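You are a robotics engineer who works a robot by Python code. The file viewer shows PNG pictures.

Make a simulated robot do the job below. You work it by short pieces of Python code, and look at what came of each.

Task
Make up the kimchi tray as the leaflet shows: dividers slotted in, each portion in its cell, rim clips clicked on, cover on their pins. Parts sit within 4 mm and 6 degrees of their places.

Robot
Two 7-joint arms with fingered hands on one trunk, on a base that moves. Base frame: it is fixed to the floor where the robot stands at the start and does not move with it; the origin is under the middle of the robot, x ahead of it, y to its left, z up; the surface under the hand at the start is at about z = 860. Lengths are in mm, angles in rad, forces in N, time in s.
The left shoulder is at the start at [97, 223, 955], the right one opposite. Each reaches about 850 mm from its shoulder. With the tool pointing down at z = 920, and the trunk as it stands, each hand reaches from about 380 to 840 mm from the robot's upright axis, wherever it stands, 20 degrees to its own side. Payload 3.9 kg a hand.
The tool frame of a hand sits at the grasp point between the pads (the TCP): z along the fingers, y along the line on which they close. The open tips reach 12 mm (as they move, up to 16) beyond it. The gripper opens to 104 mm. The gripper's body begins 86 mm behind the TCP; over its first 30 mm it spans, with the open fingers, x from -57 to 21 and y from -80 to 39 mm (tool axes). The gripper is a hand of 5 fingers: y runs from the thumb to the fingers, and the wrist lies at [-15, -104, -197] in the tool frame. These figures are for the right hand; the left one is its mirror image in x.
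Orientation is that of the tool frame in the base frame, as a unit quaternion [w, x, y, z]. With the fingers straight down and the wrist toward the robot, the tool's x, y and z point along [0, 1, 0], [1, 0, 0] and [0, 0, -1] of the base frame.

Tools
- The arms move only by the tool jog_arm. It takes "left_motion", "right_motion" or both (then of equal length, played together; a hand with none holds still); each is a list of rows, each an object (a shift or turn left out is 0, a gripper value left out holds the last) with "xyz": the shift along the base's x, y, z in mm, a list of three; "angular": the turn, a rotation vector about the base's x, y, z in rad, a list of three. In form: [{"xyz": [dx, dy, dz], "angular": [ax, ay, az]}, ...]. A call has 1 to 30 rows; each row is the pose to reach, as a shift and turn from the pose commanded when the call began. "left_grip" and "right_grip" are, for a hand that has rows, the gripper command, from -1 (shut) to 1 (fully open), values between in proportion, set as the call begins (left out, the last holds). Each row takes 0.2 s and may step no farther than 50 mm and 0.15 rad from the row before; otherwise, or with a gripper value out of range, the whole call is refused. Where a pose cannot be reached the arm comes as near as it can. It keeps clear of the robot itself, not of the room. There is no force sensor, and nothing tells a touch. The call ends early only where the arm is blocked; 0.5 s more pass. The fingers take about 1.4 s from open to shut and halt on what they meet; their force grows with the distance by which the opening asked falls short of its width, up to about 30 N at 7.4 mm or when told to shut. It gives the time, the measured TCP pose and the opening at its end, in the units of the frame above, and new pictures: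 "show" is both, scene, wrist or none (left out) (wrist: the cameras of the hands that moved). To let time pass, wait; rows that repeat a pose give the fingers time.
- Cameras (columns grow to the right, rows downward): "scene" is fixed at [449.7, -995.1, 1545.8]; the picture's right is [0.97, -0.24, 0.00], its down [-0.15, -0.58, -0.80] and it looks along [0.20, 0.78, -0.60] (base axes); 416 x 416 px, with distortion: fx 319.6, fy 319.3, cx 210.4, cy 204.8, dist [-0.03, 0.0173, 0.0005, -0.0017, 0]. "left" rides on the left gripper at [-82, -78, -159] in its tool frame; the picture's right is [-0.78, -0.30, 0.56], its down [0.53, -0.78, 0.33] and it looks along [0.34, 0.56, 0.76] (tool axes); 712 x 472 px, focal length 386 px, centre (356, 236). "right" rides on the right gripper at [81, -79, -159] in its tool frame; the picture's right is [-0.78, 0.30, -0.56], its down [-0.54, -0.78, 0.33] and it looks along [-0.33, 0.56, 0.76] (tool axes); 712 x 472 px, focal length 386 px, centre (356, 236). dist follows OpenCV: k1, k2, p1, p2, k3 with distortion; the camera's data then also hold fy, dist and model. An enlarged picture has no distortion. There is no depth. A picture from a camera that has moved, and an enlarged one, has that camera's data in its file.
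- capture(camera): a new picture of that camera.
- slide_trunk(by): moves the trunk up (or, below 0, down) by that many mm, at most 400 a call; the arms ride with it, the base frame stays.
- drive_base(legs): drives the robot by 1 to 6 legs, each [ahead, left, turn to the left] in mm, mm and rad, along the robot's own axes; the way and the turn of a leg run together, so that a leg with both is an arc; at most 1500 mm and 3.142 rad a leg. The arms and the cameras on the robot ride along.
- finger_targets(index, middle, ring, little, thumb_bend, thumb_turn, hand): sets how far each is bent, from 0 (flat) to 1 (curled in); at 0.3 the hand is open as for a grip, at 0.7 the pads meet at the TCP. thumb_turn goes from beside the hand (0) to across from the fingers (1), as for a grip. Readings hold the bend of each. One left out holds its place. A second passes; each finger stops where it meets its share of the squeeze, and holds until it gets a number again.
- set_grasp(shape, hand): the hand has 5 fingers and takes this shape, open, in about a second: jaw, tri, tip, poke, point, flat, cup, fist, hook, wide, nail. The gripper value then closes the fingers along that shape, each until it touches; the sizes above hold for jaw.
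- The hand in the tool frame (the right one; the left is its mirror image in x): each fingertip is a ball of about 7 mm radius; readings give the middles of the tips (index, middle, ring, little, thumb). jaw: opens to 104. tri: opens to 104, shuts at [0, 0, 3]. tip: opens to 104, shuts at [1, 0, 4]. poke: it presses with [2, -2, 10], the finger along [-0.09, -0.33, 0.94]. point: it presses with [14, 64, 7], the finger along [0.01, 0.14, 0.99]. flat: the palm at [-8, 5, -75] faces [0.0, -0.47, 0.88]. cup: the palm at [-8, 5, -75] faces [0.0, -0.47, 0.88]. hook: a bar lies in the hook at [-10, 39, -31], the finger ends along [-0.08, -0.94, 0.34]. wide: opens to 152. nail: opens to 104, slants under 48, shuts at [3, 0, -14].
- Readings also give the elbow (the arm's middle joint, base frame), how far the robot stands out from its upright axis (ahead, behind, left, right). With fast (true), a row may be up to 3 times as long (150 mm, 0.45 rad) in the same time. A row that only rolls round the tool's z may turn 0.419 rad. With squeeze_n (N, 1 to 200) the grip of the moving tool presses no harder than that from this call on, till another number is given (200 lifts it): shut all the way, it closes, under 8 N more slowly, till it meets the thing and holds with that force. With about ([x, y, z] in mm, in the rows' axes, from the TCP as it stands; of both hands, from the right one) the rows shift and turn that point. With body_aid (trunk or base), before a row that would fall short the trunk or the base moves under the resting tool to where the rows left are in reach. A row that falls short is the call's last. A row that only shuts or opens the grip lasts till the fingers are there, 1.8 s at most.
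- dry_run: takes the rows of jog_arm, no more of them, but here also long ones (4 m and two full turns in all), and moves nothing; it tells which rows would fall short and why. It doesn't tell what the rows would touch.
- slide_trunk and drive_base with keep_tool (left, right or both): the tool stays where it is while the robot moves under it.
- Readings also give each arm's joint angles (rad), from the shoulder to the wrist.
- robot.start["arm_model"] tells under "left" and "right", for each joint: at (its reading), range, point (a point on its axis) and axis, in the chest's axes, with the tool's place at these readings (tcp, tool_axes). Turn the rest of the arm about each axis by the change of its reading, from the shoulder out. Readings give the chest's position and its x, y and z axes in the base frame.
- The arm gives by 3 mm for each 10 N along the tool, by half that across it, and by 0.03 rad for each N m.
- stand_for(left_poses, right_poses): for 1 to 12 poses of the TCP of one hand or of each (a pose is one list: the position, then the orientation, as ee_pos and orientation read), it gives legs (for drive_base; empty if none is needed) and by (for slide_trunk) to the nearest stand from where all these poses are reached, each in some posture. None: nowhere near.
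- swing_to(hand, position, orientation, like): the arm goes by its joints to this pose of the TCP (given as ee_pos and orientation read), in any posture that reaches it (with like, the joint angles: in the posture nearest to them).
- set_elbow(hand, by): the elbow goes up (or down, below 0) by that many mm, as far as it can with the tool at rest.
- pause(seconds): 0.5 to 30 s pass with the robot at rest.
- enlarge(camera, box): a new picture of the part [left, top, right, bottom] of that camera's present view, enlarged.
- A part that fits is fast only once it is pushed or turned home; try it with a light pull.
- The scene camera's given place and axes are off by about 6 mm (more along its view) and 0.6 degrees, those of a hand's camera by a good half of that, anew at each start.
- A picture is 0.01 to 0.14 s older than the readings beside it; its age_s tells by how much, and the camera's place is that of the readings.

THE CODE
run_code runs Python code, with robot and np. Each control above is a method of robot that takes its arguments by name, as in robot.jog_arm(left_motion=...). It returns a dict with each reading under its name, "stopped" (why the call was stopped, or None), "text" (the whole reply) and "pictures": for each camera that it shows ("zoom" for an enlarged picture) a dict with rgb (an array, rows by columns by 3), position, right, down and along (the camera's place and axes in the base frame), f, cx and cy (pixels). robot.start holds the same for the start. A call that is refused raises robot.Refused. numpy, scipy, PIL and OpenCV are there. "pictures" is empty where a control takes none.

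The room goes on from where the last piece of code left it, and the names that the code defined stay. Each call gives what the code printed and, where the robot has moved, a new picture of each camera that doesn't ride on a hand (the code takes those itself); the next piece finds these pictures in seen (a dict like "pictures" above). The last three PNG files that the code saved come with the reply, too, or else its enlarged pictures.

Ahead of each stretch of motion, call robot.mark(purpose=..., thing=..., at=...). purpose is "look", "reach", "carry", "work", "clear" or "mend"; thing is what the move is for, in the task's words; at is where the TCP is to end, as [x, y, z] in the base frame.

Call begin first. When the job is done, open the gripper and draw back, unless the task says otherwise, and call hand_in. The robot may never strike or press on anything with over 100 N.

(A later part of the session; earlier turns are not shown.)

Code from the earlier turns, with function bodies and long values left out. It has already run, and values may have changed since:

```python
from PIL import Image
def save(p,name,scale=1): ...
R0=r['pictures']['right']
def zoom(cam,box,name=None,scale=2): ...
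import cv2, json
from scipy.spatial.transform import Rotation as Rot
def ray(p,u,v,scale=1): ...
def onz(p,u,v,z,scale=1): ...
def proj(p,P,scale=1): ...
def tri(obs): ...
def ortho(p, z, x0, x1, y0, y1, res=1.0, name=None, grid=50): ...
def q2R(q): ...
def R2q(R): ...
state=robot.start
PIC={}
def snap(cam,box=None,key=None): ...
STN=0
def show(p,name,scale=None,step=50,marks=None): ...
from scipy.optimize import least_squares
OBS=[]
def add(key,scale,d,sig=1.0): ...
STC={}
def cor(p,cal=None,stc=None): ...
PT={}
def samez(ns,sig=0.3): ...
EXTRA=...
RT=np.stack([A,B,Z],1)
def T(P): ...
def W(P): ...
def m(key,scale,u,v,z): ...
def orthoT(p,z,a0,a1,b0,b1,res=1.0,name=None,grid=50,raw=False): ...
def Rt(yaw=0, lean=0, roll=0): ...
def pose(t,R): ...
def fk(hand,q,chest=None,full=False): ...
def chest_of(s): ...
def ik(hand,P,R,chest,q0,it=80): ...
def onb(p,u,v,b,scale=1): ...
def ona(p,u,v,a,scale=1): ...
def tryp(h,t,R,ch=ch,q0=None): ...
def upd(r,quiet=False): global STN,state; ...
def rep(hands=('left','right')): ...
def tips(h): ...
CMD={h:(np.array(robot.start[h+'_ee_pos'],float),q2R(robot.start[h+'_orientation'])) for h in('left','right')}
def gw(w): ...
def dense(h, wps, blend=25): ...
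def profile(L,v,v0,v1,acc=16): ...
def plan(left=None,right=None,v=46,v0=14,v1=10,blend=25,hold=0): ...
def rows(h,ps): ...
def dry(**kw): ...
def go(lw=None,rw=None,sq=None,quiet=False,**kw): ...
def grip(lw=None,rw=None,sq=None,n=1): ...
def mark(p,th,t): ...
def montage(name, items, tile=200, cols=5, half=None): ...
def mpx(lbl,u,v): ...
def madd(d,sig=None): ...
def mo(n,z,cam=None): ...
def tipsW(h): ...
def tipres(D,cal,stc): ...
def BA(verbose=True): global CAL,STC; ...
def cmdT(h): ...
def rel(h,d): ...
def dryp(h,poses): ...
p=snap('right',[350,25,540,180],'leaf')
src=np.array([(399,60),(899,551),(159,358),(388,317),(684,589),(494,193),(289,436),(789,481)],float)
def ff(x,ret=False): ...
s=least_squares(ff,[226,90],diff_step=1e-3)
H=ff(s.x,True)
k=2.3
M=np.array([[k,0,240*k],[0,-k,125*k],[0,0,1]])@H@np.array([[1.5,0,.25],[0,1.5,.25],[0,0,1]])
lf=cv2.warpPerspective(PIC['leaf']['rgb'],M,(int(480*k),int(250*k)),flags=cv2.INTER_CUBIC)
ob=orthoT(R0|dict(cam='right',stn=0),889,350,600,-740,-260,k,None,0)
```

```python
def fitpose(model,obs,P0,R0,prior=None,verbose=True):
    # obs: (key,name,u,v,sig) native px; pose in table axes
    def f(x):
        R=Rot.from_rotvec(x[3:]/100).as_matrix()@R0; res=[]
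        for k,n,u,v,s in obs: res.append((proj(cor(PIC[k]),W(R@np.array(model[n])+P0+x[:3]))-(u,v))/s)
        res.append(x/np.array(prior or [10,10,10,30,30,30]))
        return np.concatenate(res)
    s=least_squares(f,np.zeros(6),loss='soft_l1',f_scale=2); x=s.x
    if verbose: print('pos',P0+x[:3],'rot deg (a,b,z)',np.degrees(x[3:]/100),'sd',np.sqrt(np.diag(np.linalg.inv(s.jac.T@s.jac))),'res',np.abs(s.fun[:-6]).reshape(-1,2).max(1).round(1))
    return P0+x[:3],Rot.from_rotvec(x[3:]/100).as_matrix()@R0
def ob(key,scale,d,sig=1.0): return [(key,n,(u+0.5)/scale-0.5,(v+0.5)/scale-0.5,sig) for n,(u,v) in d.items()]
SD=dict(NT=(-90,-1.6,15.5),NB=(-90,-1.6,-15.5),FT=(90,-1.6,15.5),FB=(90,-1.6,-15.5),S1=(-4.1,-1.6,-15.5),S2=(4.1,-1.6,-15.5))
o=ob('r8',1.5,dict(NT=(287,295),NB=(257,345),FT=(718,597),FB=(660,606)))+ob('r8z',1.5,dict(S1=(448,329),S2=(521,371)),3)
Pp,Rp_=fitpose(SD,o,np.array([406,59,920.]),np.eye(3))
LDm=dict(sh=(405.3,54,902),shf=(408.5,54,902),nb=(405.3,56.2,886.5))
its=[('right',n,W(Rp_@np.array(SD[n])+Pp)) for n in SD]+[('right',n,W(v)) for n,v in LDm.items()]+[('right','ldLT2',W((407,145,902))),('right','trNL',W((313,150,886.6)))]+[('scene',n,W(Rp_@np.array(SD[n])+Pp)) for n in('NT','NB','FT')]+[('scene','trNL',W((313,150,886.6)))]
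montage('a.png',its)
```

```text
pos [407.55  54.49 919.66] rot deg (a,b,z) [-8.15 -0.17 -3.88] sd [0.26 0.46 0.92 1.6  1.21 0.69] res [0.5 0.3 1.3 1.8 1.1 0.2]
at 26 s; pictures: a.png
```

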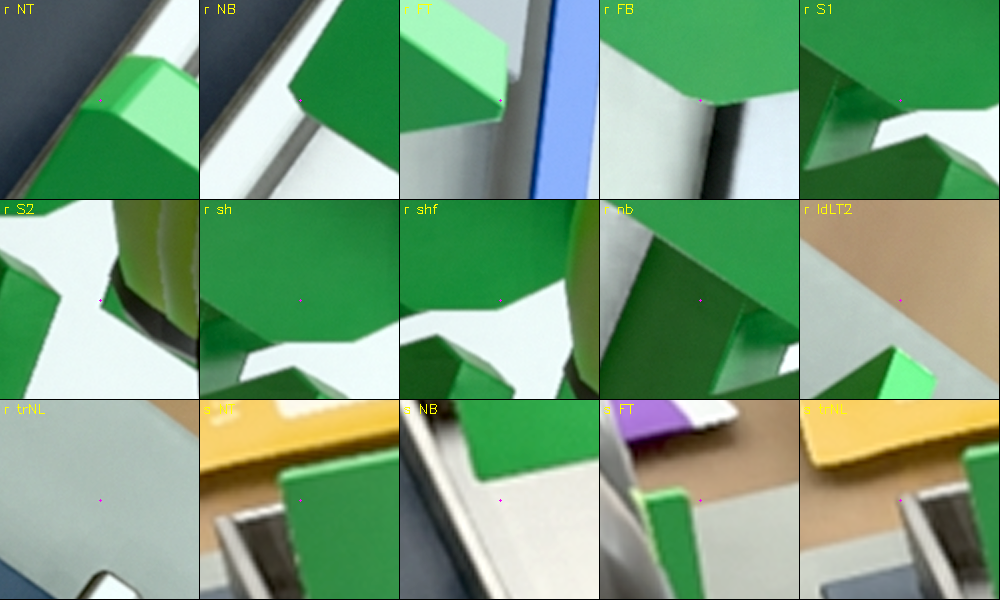

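```python
madd({'r trNL':(105,572),'s trNL':(901,497),'r ldLT2':(915,363)})
add('s6',2,dict(ldLT2=(152,72)))
pr=dict(matNL=((333,177),(26,359)),yp1=((589,152),(275,168)),yp2=((557,209),(308,250)),yp3=((440,103),(21,303)),rp1=((606,111),(234,109)),rp2=((621,63),(186,40)))
for n,(a,b) in pr.items():
    PT[n],e=tri([ray(cor(PIC['r8']),*a,1.5),ray(cor(PIC['s8']),*b,2)]); print(n,T(PT[n]),e)
PT['tabNL']=onz(cor(PIC['r8']),283,107,865,1.5)
PT['blFR']=onz(cor(PIC['r8']),22,646,886,1.5)
ns=list(pr)+['tabNL','blFR']
montage('a.png',[('right',n,PT[n]) for n in ns]+[('scene',n,PT[n]) for n in ns],cols=4)
```

```text
matNL [299.57 155.06 871.87] [1.81, 1.81]
yp1 [428.46 371.81 813.93] [0.24, 0.24]
yp2 [422.02 293.92 815.71] [0.3, 0.3]
yp3 [315.86 306.   813.4 ] [2.02, 2.02]
rp1 [425.1  419.05 820.71] [0.86, 0.86]
rp2 [422.4  496.38 818.71] [0.19, 0.19]
at 26 s; pictures: a.png
```

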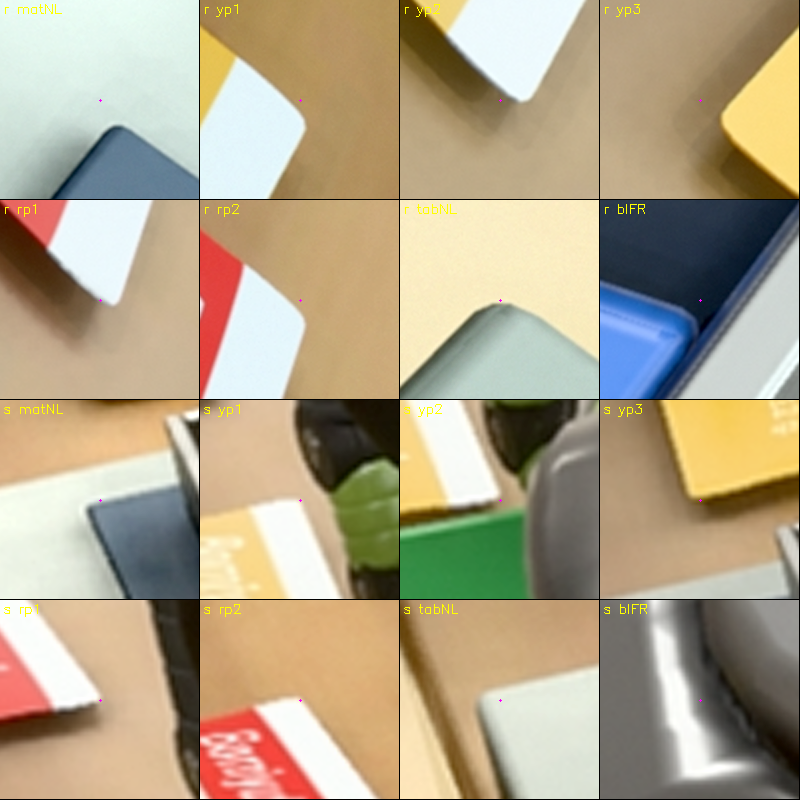

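```python
madd({'r matNL':(117,124),'r yp1':(307,124),'r yp2':(525,102),'r yp3':(719,120),'r rp1':(116,306),'r rp2':(307,320),'r tabNL':(505,304),
's matNL':(86,507),'s yp1':(298,499),'s yp2':(499,504),'s yp3':(690,499),'s rp1':(101,702),'s rp2':(298,697),'s tabNL':(479,693)})
EXTRA+=[samez(['trNL','trFR'],0.3),samez(['matNL','matFR'],0.3)]
BA(False); print(STC[('right',STN)])
for n in('s2LT','s2RT','s3LT','s4LT','gR1','gR2','trFR','trNL','matFR','matNL','ldRT','ldLT','ldLT2','tabNL'): print(n,T(PT[n]).round(1),end='; ')
print()
def mob(d,sig=None): return [mpx(l,u,v)+(sig or (0.7 if l[0]=='s' else 2.0),) for l,(u,v) in d.items()]
o=mob({'r NT':(97,106),'r NB':(287,90),'r FT':(507,122),'r FB':(700,107),'r S1':(915,110),'r S2':(100,307),'s NT':(281,476),'s NB':(478,483),'s FT':(688,492)})
Pp,Rp_=fitpose(SD,o,np.array([406,59,920.]),np.eye(3))
print('bottom centre',Rp_@np.array([0,0,-15.5])+Pp)
zl=PT['ldLT2'][2]
print('shoulder',m('r8z',1.5,478,352,zl),m('r8z',1.5,500,368,zl),'top edges',m('r8z',1.5,342,706,zl),m('r8z',1.5,377,706,zl),'notch bottom',ona(PIC['r8z'],403,358,405.4,1.5),ona(PIC['r8z'],412,322,405.4,1.5))
print(tips('right')[[0,1,4]])
```

```text
cost 39.1 {'scene': array([-1.9,  2.9, -1.3, -3.1, 14.9, -4. ]), 'left': array([-1.6, -0.8,  6. ,  3.1,  2.8,  0.3]), 'right': array([ 0.2,  0.2,  0.5, -4.4,  1.6, -3.8])}
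[-0.03 -0.29 -0.07  1.89 -1.21  0.66]
s2LT [ 654.  -354.1  899.6]; s2RT [ 654.2 -533.3  899.6]; s3LT [ 690.  -354.1  899.5]; s4LT [ 725.9 -354.2  899.6]; gR1 [ 413.6 -289.1  885.5]; gR2 [ 401.8 -289.1  885.7]; trFR [ 502.2 -301.7  885.9]; trNL [314.6 147.7 885.9]; matFR [ 516.8 -314.1  865.7]; matNL [299.5 160.2 865.8]; ldRT [ 547.5 -297.3  900.3]; ldLT [548.  145.3 900.2]; ldLT2 [408.7 143.3 901.3]; tabNL [266.1 177.9 863.4]; 
pos [406.95  54.51 920.88] rot deg (a,b,z) [-7.03  0.8  -3.46] sd [0.09 0.13 0.24 0.54 0.27 0.18] res [1.  0.8 0.1 0.2 2.  1.8 0.8 1.6 0.9]
bottom centre [406.68  52.62 905.49]
shoulder [407.5  52.1 901.3] [410.2  51.8 901.3] top edges [407.5  19.5 901.3] [410.5  20.8 901.3] notch bottom [405.4   52.12 890.18] [405.4   56.13 888.88]
[[398.29  66.28 926.18]
 [415.39  64.74 927.38]
 [405.26  54.17 928.22]]
at 26 s; pictures: none, as the robot has not moved
```

```python
def objmove(h,Pc,Rc,Pt,Rtg=np.eye(3)):
    D=Rtg@Rc.T
    return tuple(D@(cmdT(h)-Pc)+np.array(Pt,float)), RT@D@RT.T@CMD[h][1]
t,R=objmove('right',Pp,Rp_,(408.9,56.1,918.5))
print(t)
go(right=[(t,R)],v=14,v0=8,v1=6)
show(snap('right',[270,270,390,390],'r9z'),'b.png')
Pp=np.array((408.9,56.1,918.5))
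its=[('right',n,W(np.array(SD[n])+Pp)) for n in SD]+[('right','sh',W((407.4,52,901.3))),('right','ldLT2',PT['ldLT2']),('right','trNL',PT['trNL'])]+[('scene',n,W(np.array(SD[n])+Pp)) for n in('NT','NB','FT')]
montage('a.png',its,cols=4)
```

```text
(np.float64(408.41022295212963), np.float64(58.92443991006644), np.float64(928.0379084883809))
right T [407.5  58.9 930.1] yaw 93.52 z-axis [   9.  119. -993.] w 0.3 q [ 2.1   0.15 -1.29  1.69  2.02 -1.11 -0.3 ]
at 28 s; pictures: scene, b.png, a.png
```

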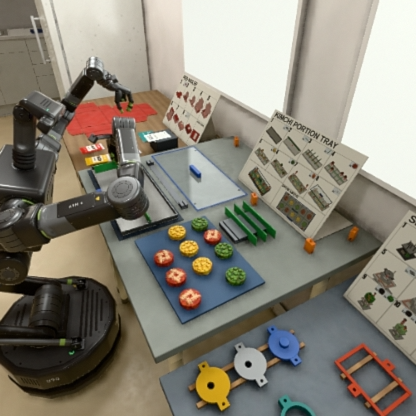

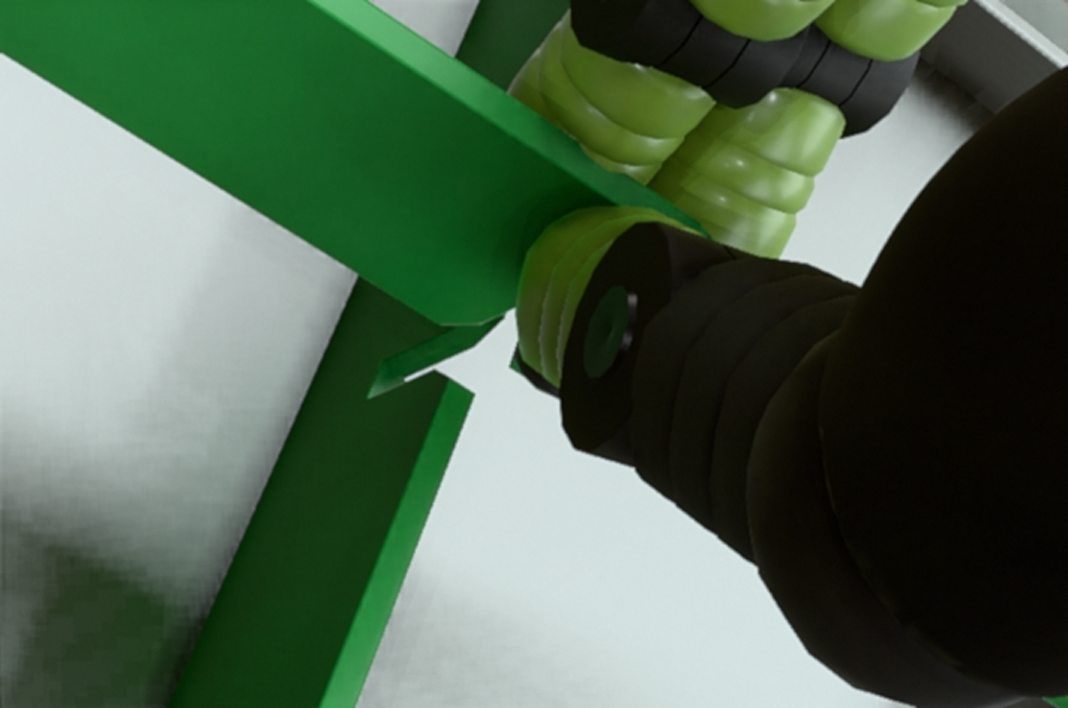

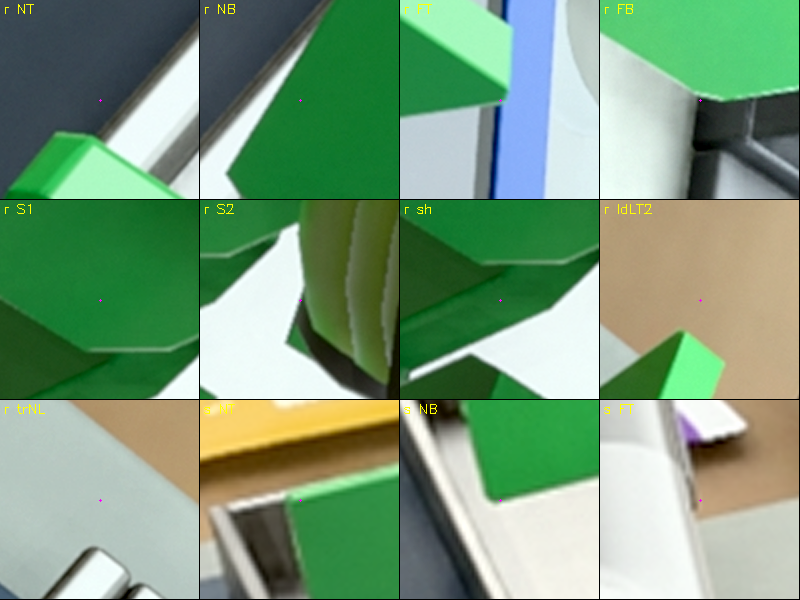

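```python
PT['sh4']=W((407.5,52.0,901.3))
def stfit(cam,obs,sig=None):
    key=(cam,STN)
    def f(x):
        return np.concatenate([(proj(cor(PIC[k],None,{key:x}),PT[n])-(u,v))/s for k,n,u,v,s in obs]+[x/(np.array([.7,.7,.7,4,4,4]) if sig is None else sig)])
    s=least_squares(f,np.zeros(6)); STC[key]=s.x; print('station',s.x.round(1),'res',np.abs(s.fun[:-6]).reshape(-1,2).max(1).round(1))
stfit('right',mob({'r ldLT2':(703,348),'r trNL':(94,547)}))
o=mob({'r NT':(15,193),'r NB':(225,175),'r FT':(507,101),'r FB':(710,104),'r S1':(87,350),'r S2':(286,342),'s NT':(288,498),'s NB':(492,503)})
Pp,Rp_=fitpose(SD,o,np.array([406,59,920.]),np.eye(3))
print('bottom centre',Rp_@np.array([0,0,-15.5])+Pp)
print('shoulder',m('r9z',1.5,452,382,zl),m('r9z',1.5,475,394,zl),'top edges',m('r9z',1.5,322,706,zl),m('r9z',1.5,355,706,zl),'notch bottom',ona(PIC['r9z'],368,399,407.4,1.5),ona(PIC['r9z'],380,362,407.4,1.5))
print(tips('right')[[0,1,4]],state['right_fingertips'],state['right_bend'])
```

```text
station [-0.1 -0.9  0.6  6.6  0.2  1.5] res [0.8 0.8]
pos [407.63  55.32 919.73] rot deg (a,b,z) [0.82 0.32 1.8 ] sd [0.09 0.17 0.25 0.62 0.3  0.21] res [1.8 1.  1.3 1.1 0.8 0.8 3.  1. ]
bottom centre [407.54  55.54 904.23]
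shoulder [408.1  51.2 901.3] [410.6  51.5 901.3] top edges [407.9  20.8 901.3] [410.7  22.1 901.3] notch bottom [407.4   53.11 886.14] [407.4   57.43 885.3 ]
[[398.69  64.79 926.39]
 [412.73  64.33 927.37]
 [406.15  52.18 926.86]] [[8.5, 5.9, 4.3], [-5.5, 4.7, 3.4], [-25.1, -5.2, -65.0], [-36.9, -6.4, -69.7], [1.8, -7.0, 2.4]] [0.7, 0.7, 1.0, 1.0, 0.69, 1.0]
at 28 s; pictures: none, as the robot has not moved
```

```python
Rc=Rot.from_rotvec([0,0,np.radians(1.5)]).as_matrix()
t,R=objmove('right',Pp,Rc,(409.2,55.4,918.2))
go(right=[(t,R,1),((t[0],t[1],t[2]-33),None)],v=8,v0=4,v1=4)
print(cmdT('right'))
show(snap('right',None,'r10'),'a.png'); show(snap('right',[270,270,390,390],'r10z'),'b.png')
```

```text
right T [408.5  58.8 910.2] yaw 91.94 z-axis [  18.  133. -991.] w 1.5 q [ 2.06  0.17 -1.33  1.72  1.97 -1.04 -0.28]
[410.07  58.98 893.51]
at 29 s; pictures: scene, a.png, b.png
```

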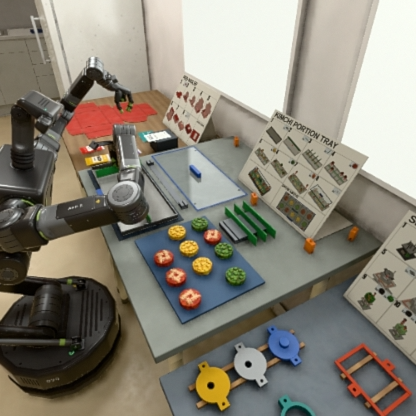

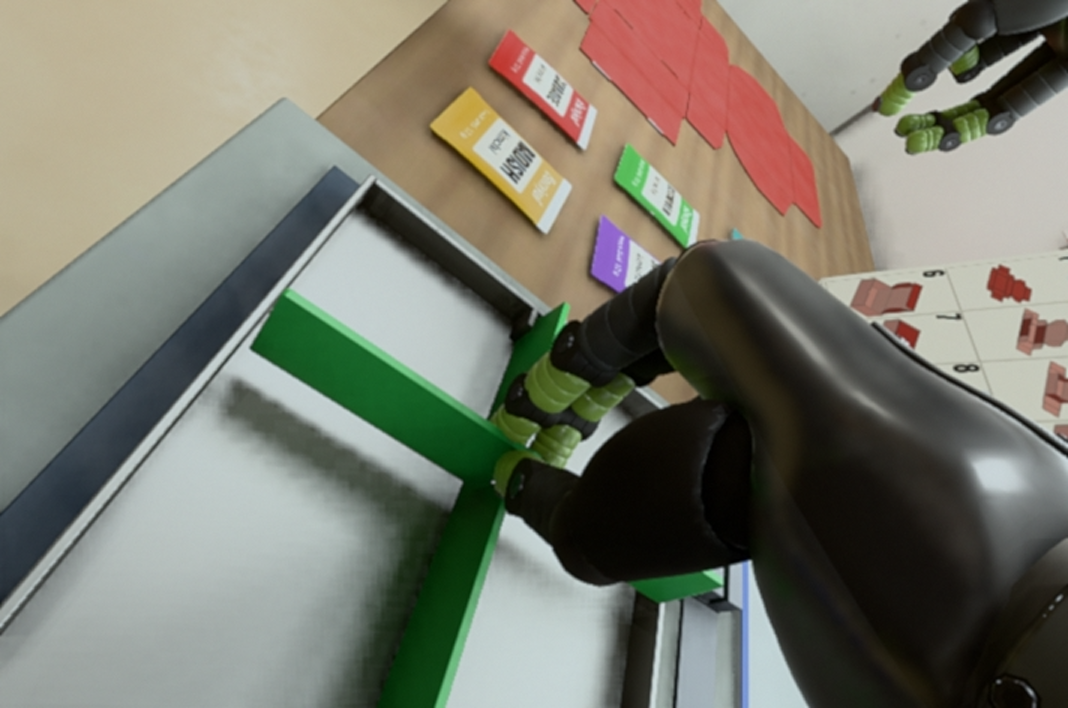

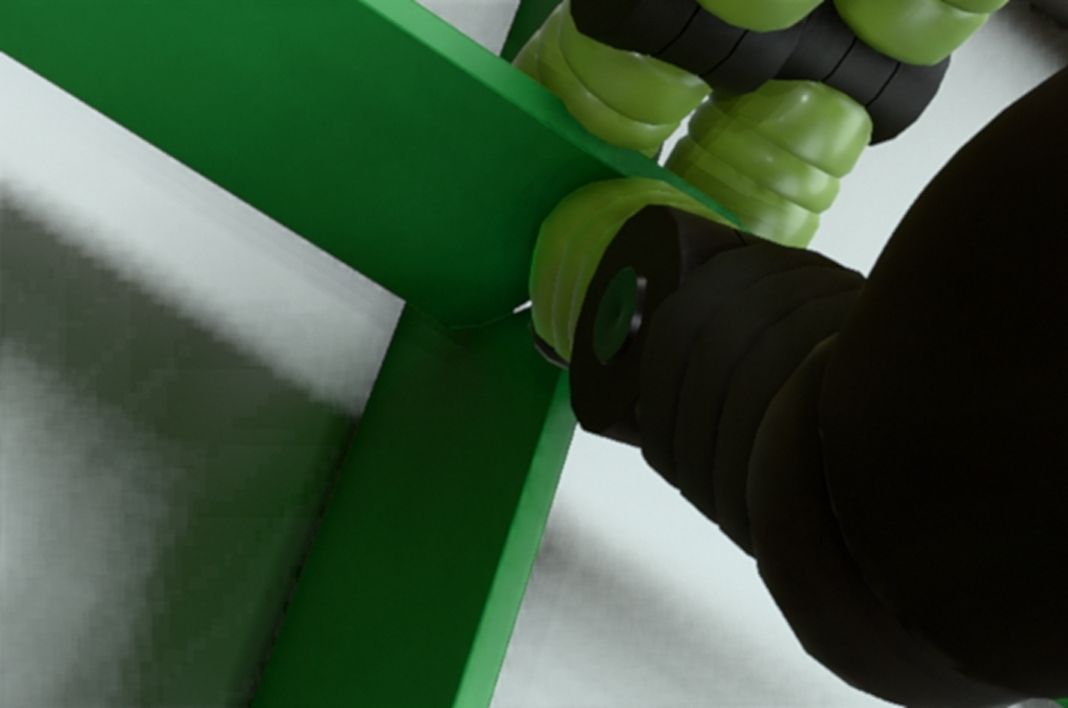

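```python
mark('mend','short divider 1',(409,59,911))
go(right=[((409.6,59,910.5),None)],v=10,v0=10,v1=8)
grip(rw=12)
show(snap('right',None,'r11'),'a.png'); show(snap('scene',[85,140,155,210],'s11'),'b.png')
```

```text
right T [409.7  59.5 912. ] yaw 92.14 z-axis [  13.  121. -993.] w 1.2 q [ 2.07  0.16 -1.32  1.72  1.98 -1.06 -0.28]
right T [409.5  59.4 912.4] yaw 92.14 z-axis [  13.  123. -992.] w 11.2 q [ 2.07  0.16 -1.32  1.72  1.98 -1.06 -0.28]
at 32 s; pictures: scene, a.png, b.png
```

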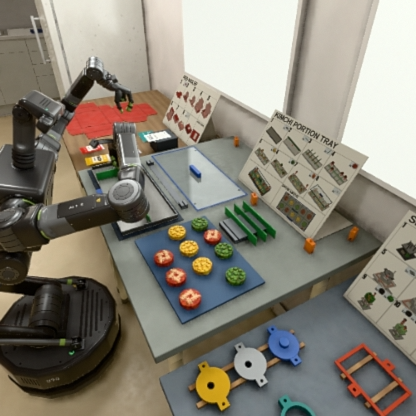

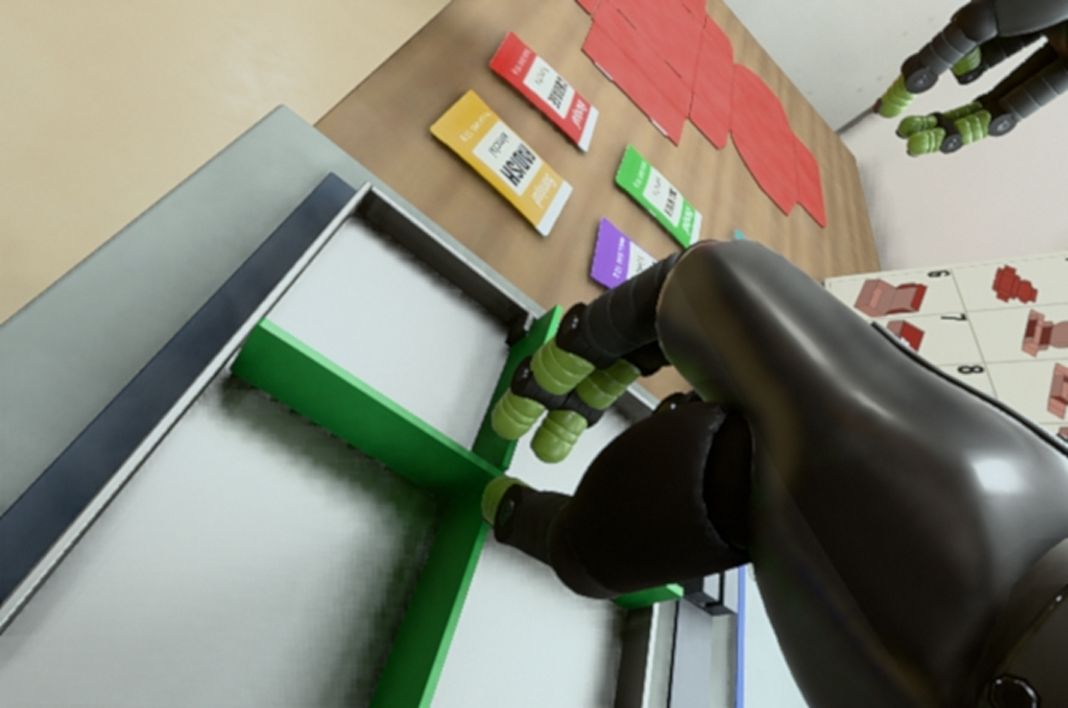

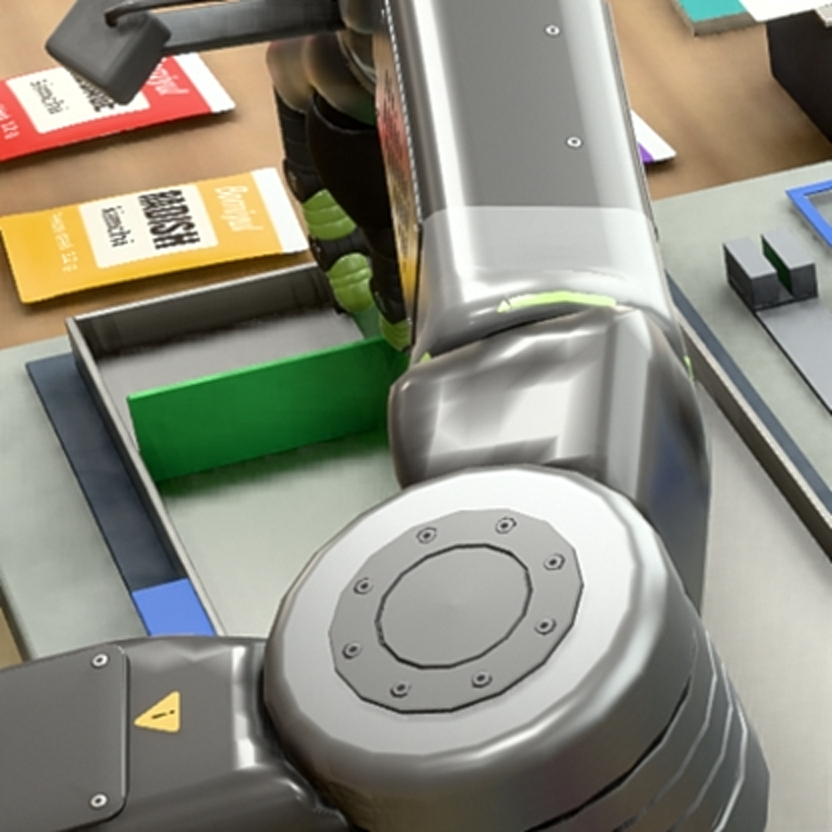

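```python
Pp=np.array((408.5,55.5,885.8))
its=[('right',n,W(np.array(SD[n])+Pp)) for n in('NT','NB','FT')]+[('right','cross',W((408.5,55.5,901.3))),('right','ldLT2',PT['ldLT2']),('right','trNL',PT['trNL'])]+[('scene',n,W(np.array(SD[n])+Pp)) for n in('NT','NB')]
montage('a.png',its,cols=4,half=70)
```

```text
at 32 s; pictures: a.png
```

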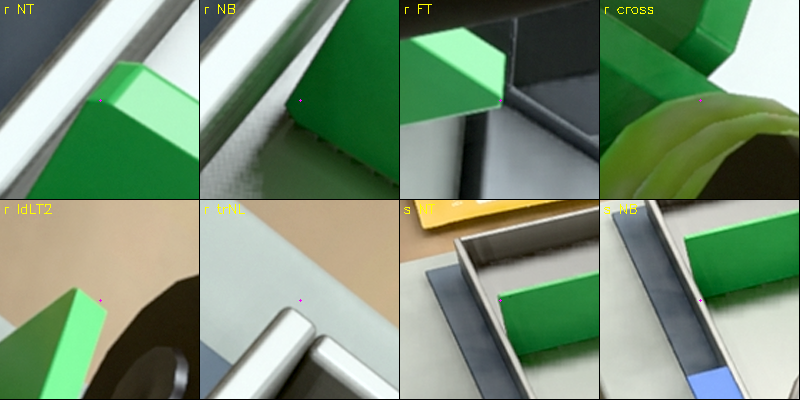

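```python
mark('reach','short divider 2',(655.5,-469,893))
go(right=[((409.6,59,955),None,25),((650,-455,955),Rt(2),25),((655.7,-469,925),Rt(),10),((655.7,-469,893.5),None)],rw=20,v0=12,v1=6)
print(tips('right')[[0,1,4]])
grip(rw=0,sq=14)
print(tips('right')[[0,1,4]],state['right_fingertips'])
show(snap('right',[100,130,450,370],'r12'),'b.png')
```

```text
right T [ 653.4 -468.3  894. ] yaw -0.24 z-axis [   -2.     3. -1000.] w 19.5 q [ 2.13  0.65 -1.56  0.94  1.6  -1.17  0.06]
[[ 669.78 -459.88  889.39]
 [ 670.91 -476.78  889.83]
 [ 634.55 -467.63  890.85]]
right T [ 654.8 -467.5  894. ] yaw -0.08 z-axis [    0.     3. -1000.] w 0.0 q [ 2.13  0.65 -1.56  0.94  1.6  -1.17  0.06]
[[ 659.5  -459.04  889.23]
 [ 659.97 -477.24  890.37]
 [ 646.98 -468.13  891.  ]] [[8.5, 4.7, 4.8], [-9.7, 5.2, 3.6], [-25.5, -7.4, -62.3], [-36.5, -8.2, -66.7], [-0.6, -7.8, 3.0]]
at 38 s; pictures: scene, b.png
```

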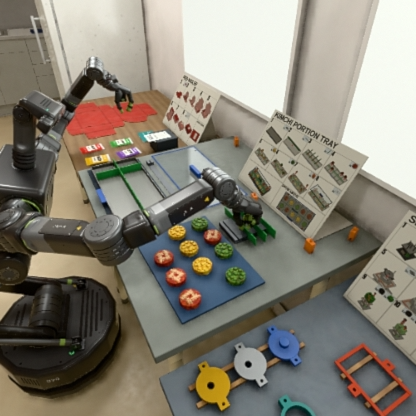

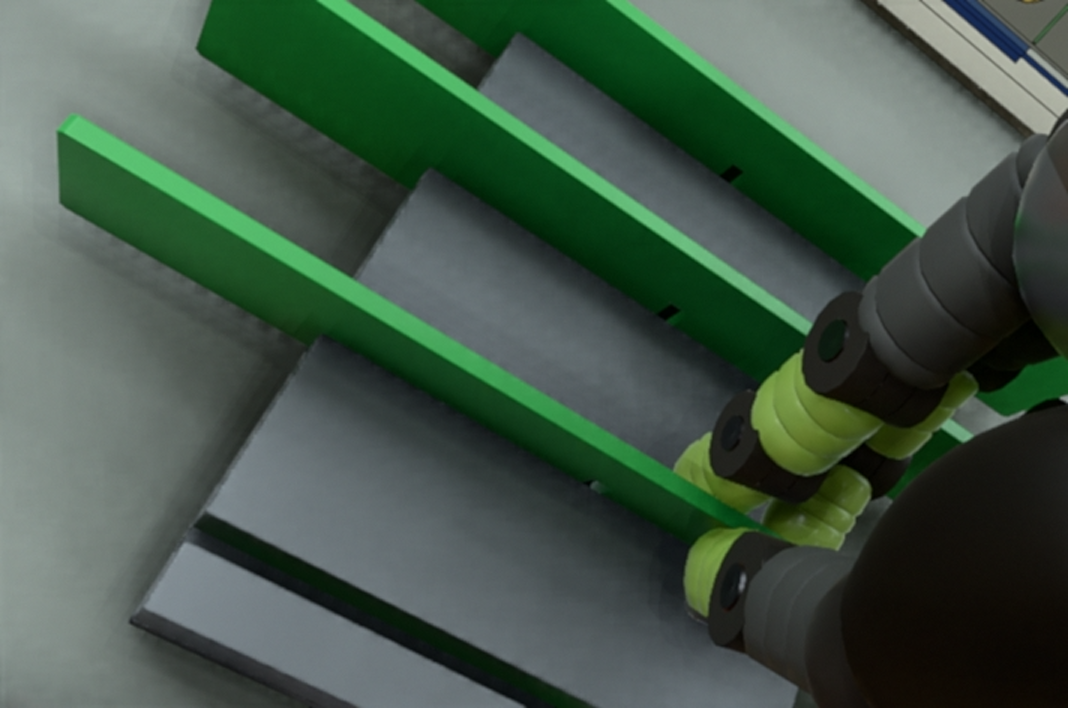

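```python
mark('carry','short divider 2',(433,-33,896))
go(right=[(rel('right',(0,0,55)),None,22),((450,-60,950),Rt(88),25),((433.5,-32.5,931),Rt(90))],v0=10,v1=7)
print(tips('right')[[0,1,4]],state['right_fingertips'])
show(snap('right',None,'r13'),'a.png')
def sdmont(bn,name='b.png',extra=()):
    Pp=np.array((408.5,bn,921.))
    its=[('right',n,W(np.array(SD[n])+Pp)) for n in SD]+[('right','sh',W((407.4,bn-4.1,901.3)))]+[('right',n,PT[n]) for n in extra]+[('scene',n,W(np.array(SD[n])+Pp)) for n in('NT','NB','FT','FB')]
    montage(name,its,cols=4,tile=240,half=None)
    return Pp
_m=montage
def montage(name,items,tile=200,cols=5,half=None): return _m(name,items,tile,cols,half)
Pp=np.array((408.5,-33.9,921.))
show(snap('right',[255,260,365,350],'r13z'),'b.png')
show(snap('scene',[95,150,165,220],'s13'),'c.png')
```

```text
right T [432.6 -30.7 931.5] yaw 89.84 z-axis [   -2.    -2. -1000.] w 0.0 q [ 2.11  0.31 -1.29  1.67  2.07 -1.28 -0.38]
[[424.48 -27.22 928.01]
 [440.89 -24.67 927.37]
 [433.95 -38.54 928.71]] [[8.1, 3.5, 3.5], [-8.3, 6.1, 4.1], [-24.9, -4.2, -65.2], [-36.7, -5.0, -69.8], [-1.4, -7.8, 2.8]]
at 41 s; pictures: scene, a.png, b.png, c.png
```

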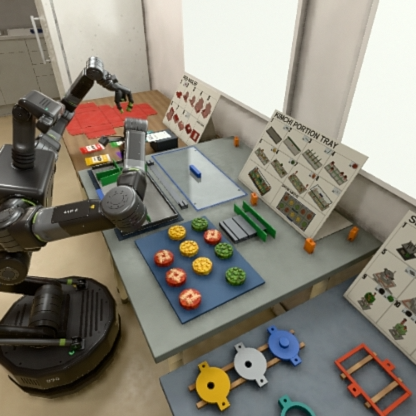

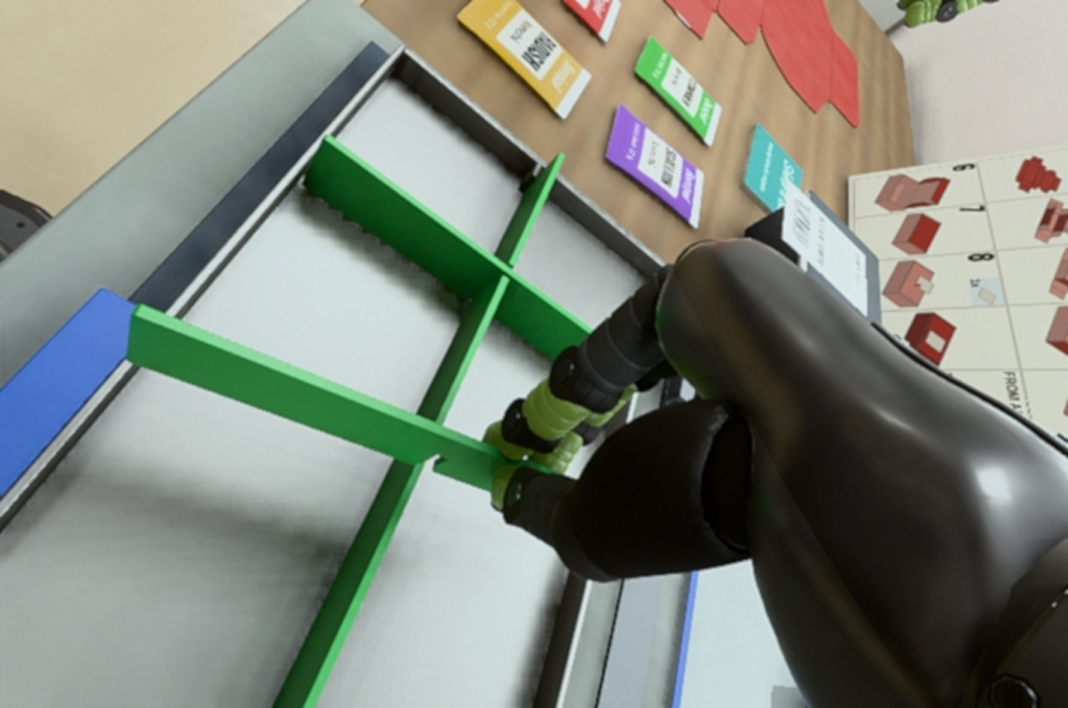

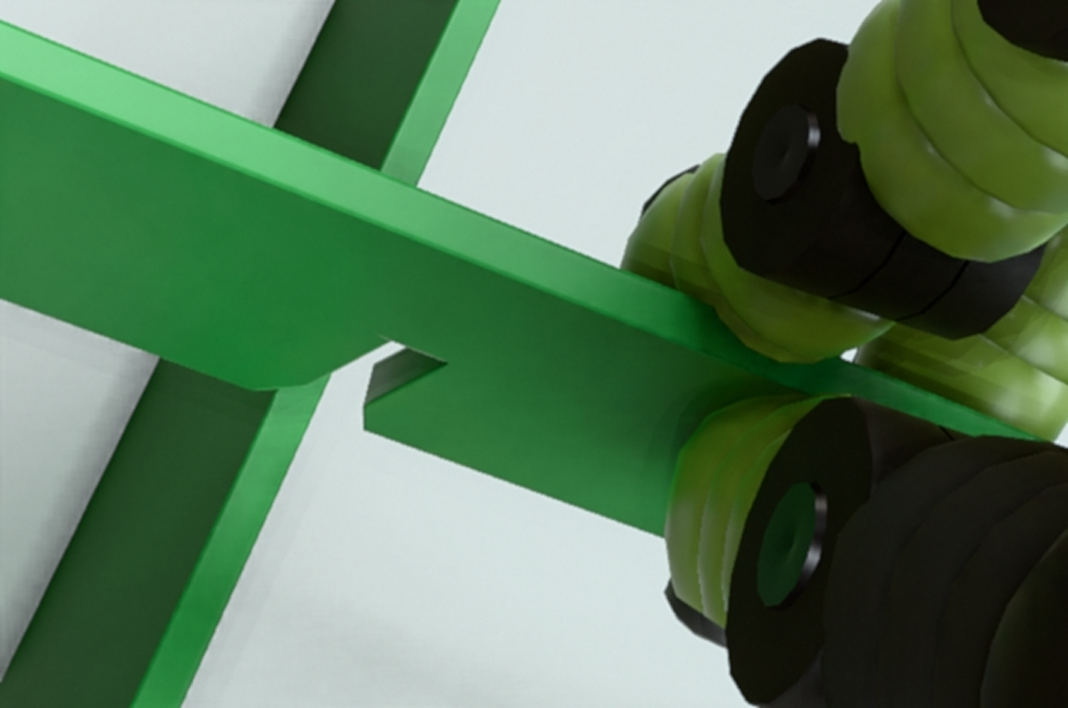

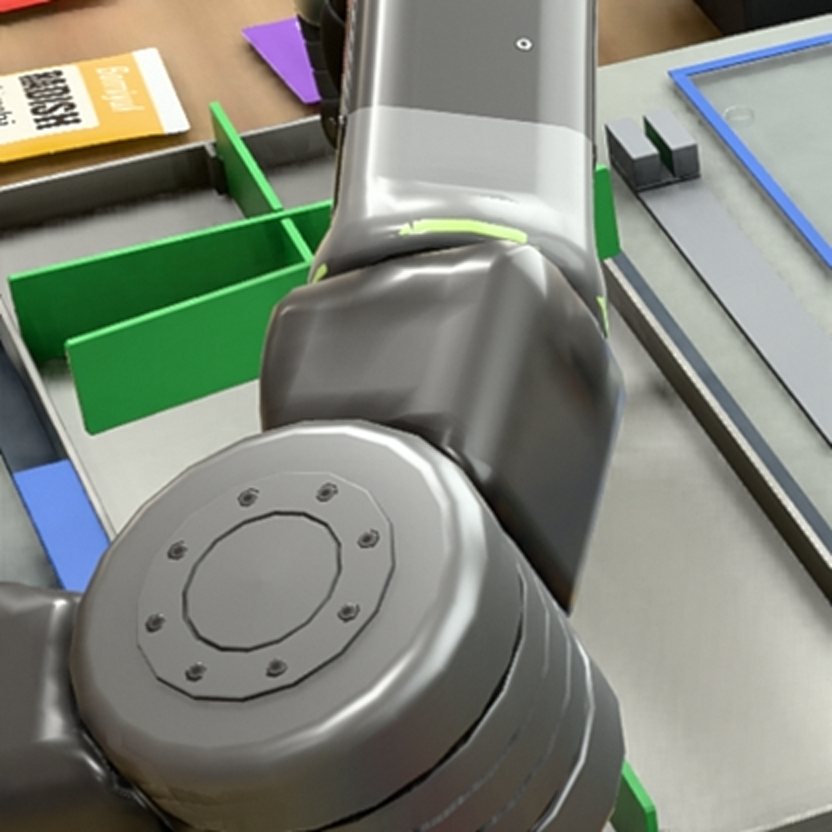

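```python
o=ob('r13',1.5,dict(NT=(133,315),NB=(127,359)))+ob('r13z',1.5,dict(S1=(252,390),S2=(364,429)),2)+ob('s13',2,dict(NT=(66,345),NB=(87,435),FT=(609,169),FB=(621,254)),0.7)
Pp,Rp_=fitpose(SD,o,np.array([408,-34,920.]),np.eye(3))
PT['x4']=W((409.0,55.5,901.3))
montage('a.png',[('right',n,W(Rp_@np.array(SD[n])+Pp)) for n in('NT','NB')]+[('right',n,PT[n]) for n in('trNL','ldLT2','matNL','x4')]+[('scene',n,W(Rp_@np.array(SD[n])+Pp)) for n in('NT','NB','FT','FB')]+[('scene',n,PT[n]) for n in('x4','ldLT2')],cols=6,tile=180)
```

```text
pos [407.44 -41.32 923.36] rot deg (a,b,z) [-3.19 -0.21  8.64] sd [0.16 0.32 0.33 1.68 0.41 0.51] res [3.5 1.2 1.1 0.2 3.1 3.8 1.  1.5]
at 41 s; pictures: a.png
```

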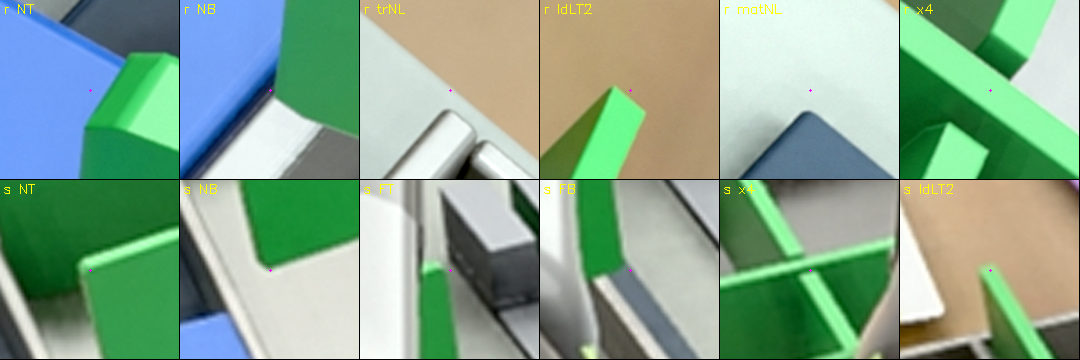

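```python
madd({'r trNL':(447,109),'r ldLT2':(630,99),'r matNL':(807,110),'s ldLT2':(985,267)})
for k in('r11_ldLT2',): pass
BA(False); print(STC[('right',STN)])
for n in('s3LT','s4LT','gR1','gR2','trFR','trNL','ldLT2'): print(n,T(PT[n]).round(1),end='; ')
zl=PT['ldLT2'][2]; print()
o=mob({'r NT':(92,127),'r NB':(272,96),'s NT':(79,265),'s NB':(262,270),'s FT':(443,263),'s FB':(625,268)})+ob('r13z',1.5,dict(S1=(252,390),S2=(364,429)),2)
Pp,Rp_=fitpose(SD,o,np.array([408,-34,920.]),np.eye(3))
def mm(lbl,u,v,z):
    k,n,x,y=mpx(lbl,u,v); return T(onz(cor(PIC[k]),x,y,z)).round(1)
print('x4: right shoulder',mm('r x4',947,124,zl),mm('r x4',987,151,zl),'left shoulder',mm('r x4',992,33,zl),mm('r x4',1030,58,zl),'scene',mm('s x4',806,263,zl))
print('long top edges',m('r13z',1.5,133,706,zl),m('r13z',1.5,184,706,zl),m('r13z',1.5,457,2,zl),m('r13z',1.5,497,2,zl))
```

```text
cost 40.5 {'scene': array([-2.1,  2.9, -1.4, -3.2, 15.3, -4.2]), 'left': array([-1.6, -0.7,  6.3,  3.2,  2.8,  0.1]), 'right': array([ 0.1,  0.2,  0.8, -4.1,  1.8, -3.6])}
[ 0.   -0.22  0.02  1.61  0.01  0.79]
s3LT [ 690.3 -354.1  899.3]; s4LT [ 726.2 -354.2  899.4]; gR1 [ 413.8 -289.1  885.2]; gR2 [ 402.  -289.1  885.5]; trFR [ 502.4 -301.7  885.6]; trNL [314.8 147.4 885.7]; ldLT2 [408.3 141.9 902.5]; 
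pos [407.47 -40.8  923.11] rot deg (a,b,z) [-1.99  0.08  8.96] sd [0.11 0.2  0.27 0.86 0.39 0.27] res [2.6 1.2 4.3 2.3 2.8 0.3 0.9 1.1]
x4: right shoulder [406.8  51.  902.5] [409.8  51.2 902.5] left shoulder [407.   59.1 902.5] [409.8  59.3 902.5] scene [408.8  55.7 902.5]
long top edges [406.9 -63.  902.5] [409.9 -61.6 902.5] [406.8  -9.8 902.5] [409.5  -8.1 902.5]
at 41 s; pictures: none, as the robot has not moved
```

```python
t,R=objmove('right',Pp,Rp_,(408.3,-34.3,920))
go(right=[(t,R)],v=20,v0=12,v1=8)
print(state['right_fingertips'])
Pp=np.array((408.3,-34.3,920.))
its=[('right',n,W(np.array(SD[n])+Pp)) for n in('NT','NB','S1','S2')]+[('right','sh',W((406.8,-38.4,902)))]+[('right',n,PT[n]) for n in('trNL','matNL')]+[('scene',n,W(np.array(SD[n])+Pp)) for n in('NT','NB','FT','FB')]
montage('a.png',its,cols=4,tile=240)
show(snap('right',[255,260,365,350],'r14z'),'b.png')
```

```text
right T [434.5 -27.9 931.9] yaw 81.34 z-axis [   5.   34. -999.] w 0.0 q [ 2.13  0.36 -1.33  1.75  2.01 -1.18 -0.22]
[[8.1, 3.5, 3.5], [-8.3, 6.1, 4.1], [-24.9, -4.2, -65.2], [-36.7, -5.0, -69.8], [-1.4, -7.8, 2.8]]
at 42 s; pictures: scene, a.png, b.png
```

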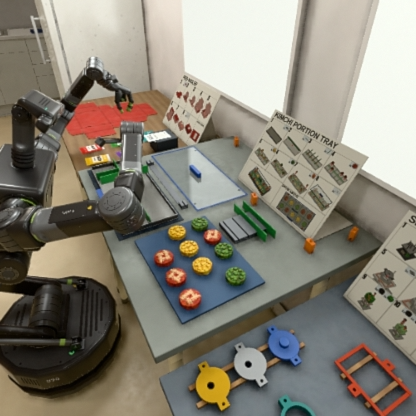

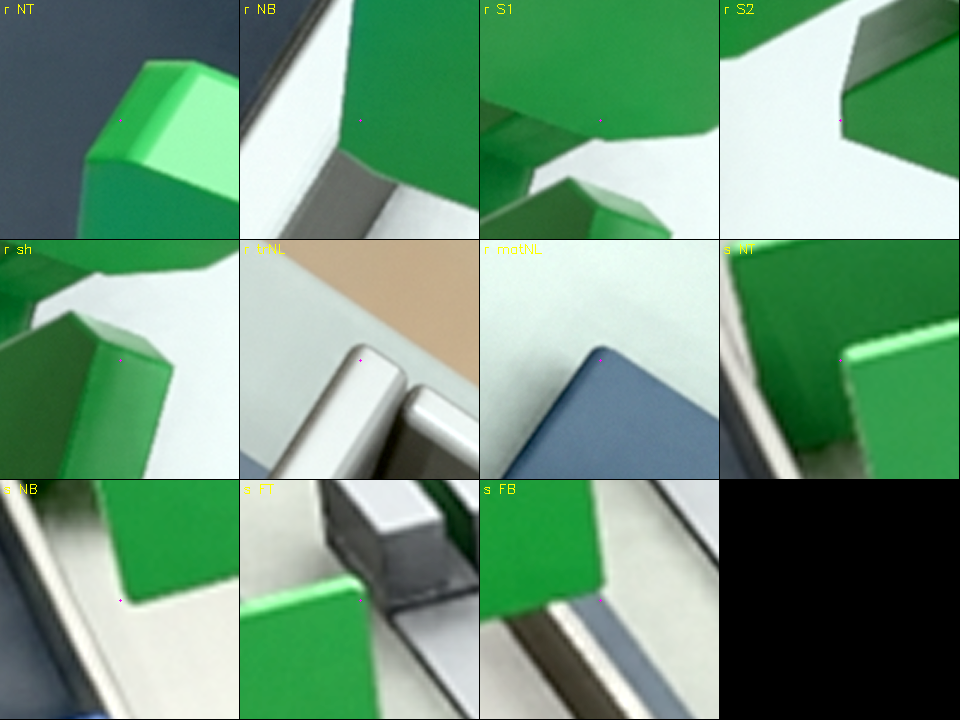

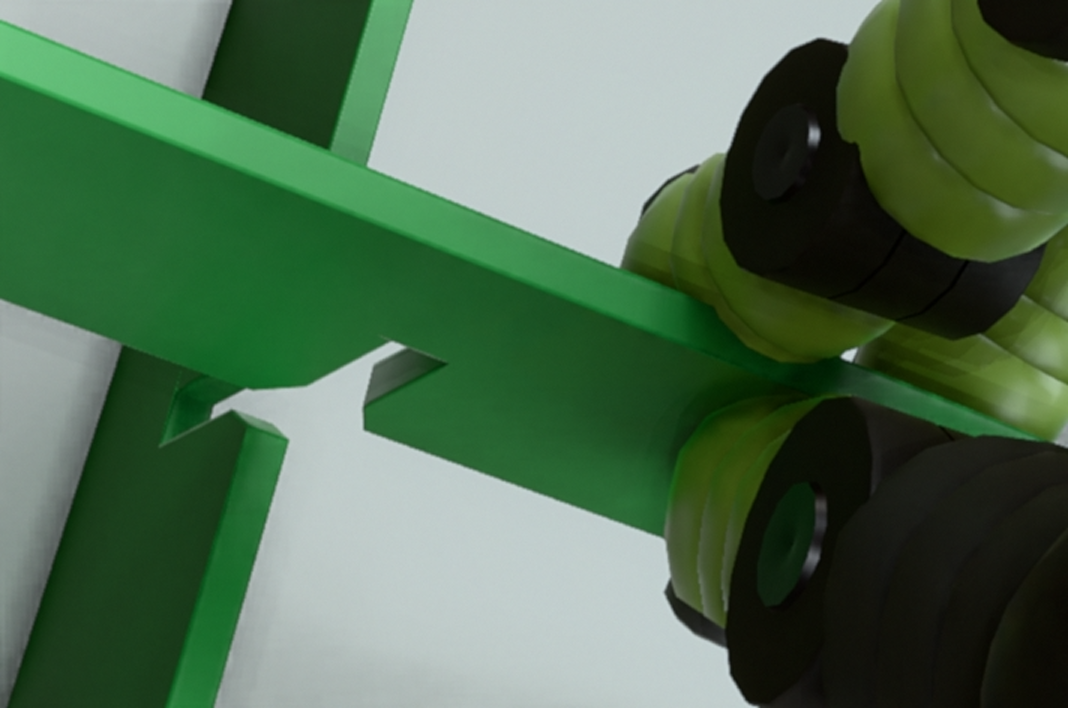

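```python
stfit('right',mob({'r trNL':(361,343),'r matNL':(601,345)}))
o=mob({'r NT':(98,155),'r NB':(337,150),'r S1':(607,141),'r S2':(842,137),'s NT':(841,358),'s NB':(127,605),'s FT':(363,583),'s FB':(606,591)})
Pp,Rp_=fitpose(SD,o,np.array([408,-34,920.]),np.eye(3))
sh=(m('r14z',1.5,246,427,901.8)+m('r14z',1.5,288,440,901.8))/2; print('shoulder',sh)
tgt=np.array([min(sh[0],408.8),sh[1]+4.1,918.5]); print(tgt, tgt-Pp)
assert np.abs(tgt-Pp)[:2].max()<2.5
t,R=objmove('right',Pp,Rp_,tgt)
go(right=[(t,R,1),((t[0],t[1],t[2]-32),None)],v=8,v0=4,v1=4)
print(cmdT('right'))
show(snap('right',None,'r15'),'a.png'); show(snap('scene',[95,150,165,220],'s15'),'c.png')
```

```text
station [-0.   0.2  0.1 -1.5 -0.2 -0.4] res [0.2 0.2]
pos [408.49 -35.52 920.92] rot deg (a,b,z) [-0.35 -0.25  0.31] sd [0.08 0.18 0.26 0.67 0.35 0.25] res [1.1 1.  0.4 1.9 1.2 0.7 3.  0.9]
shoulder [407.4  -38.45 901.8 ]
[407.4  -34.35 918.5 ] [-1.09  1.17 -2.42]
right T [431.3 -29.1 896.5] yaw 80.75 z-axis [  -4.   40. -999.] w 0.0 q [ 2.07  0.38 -1.36  1.8   1.95 -1.12 -0.19]
[434.23 -29.44 893.63]
at 44 s; pictures: scene, a.png, c.png
```

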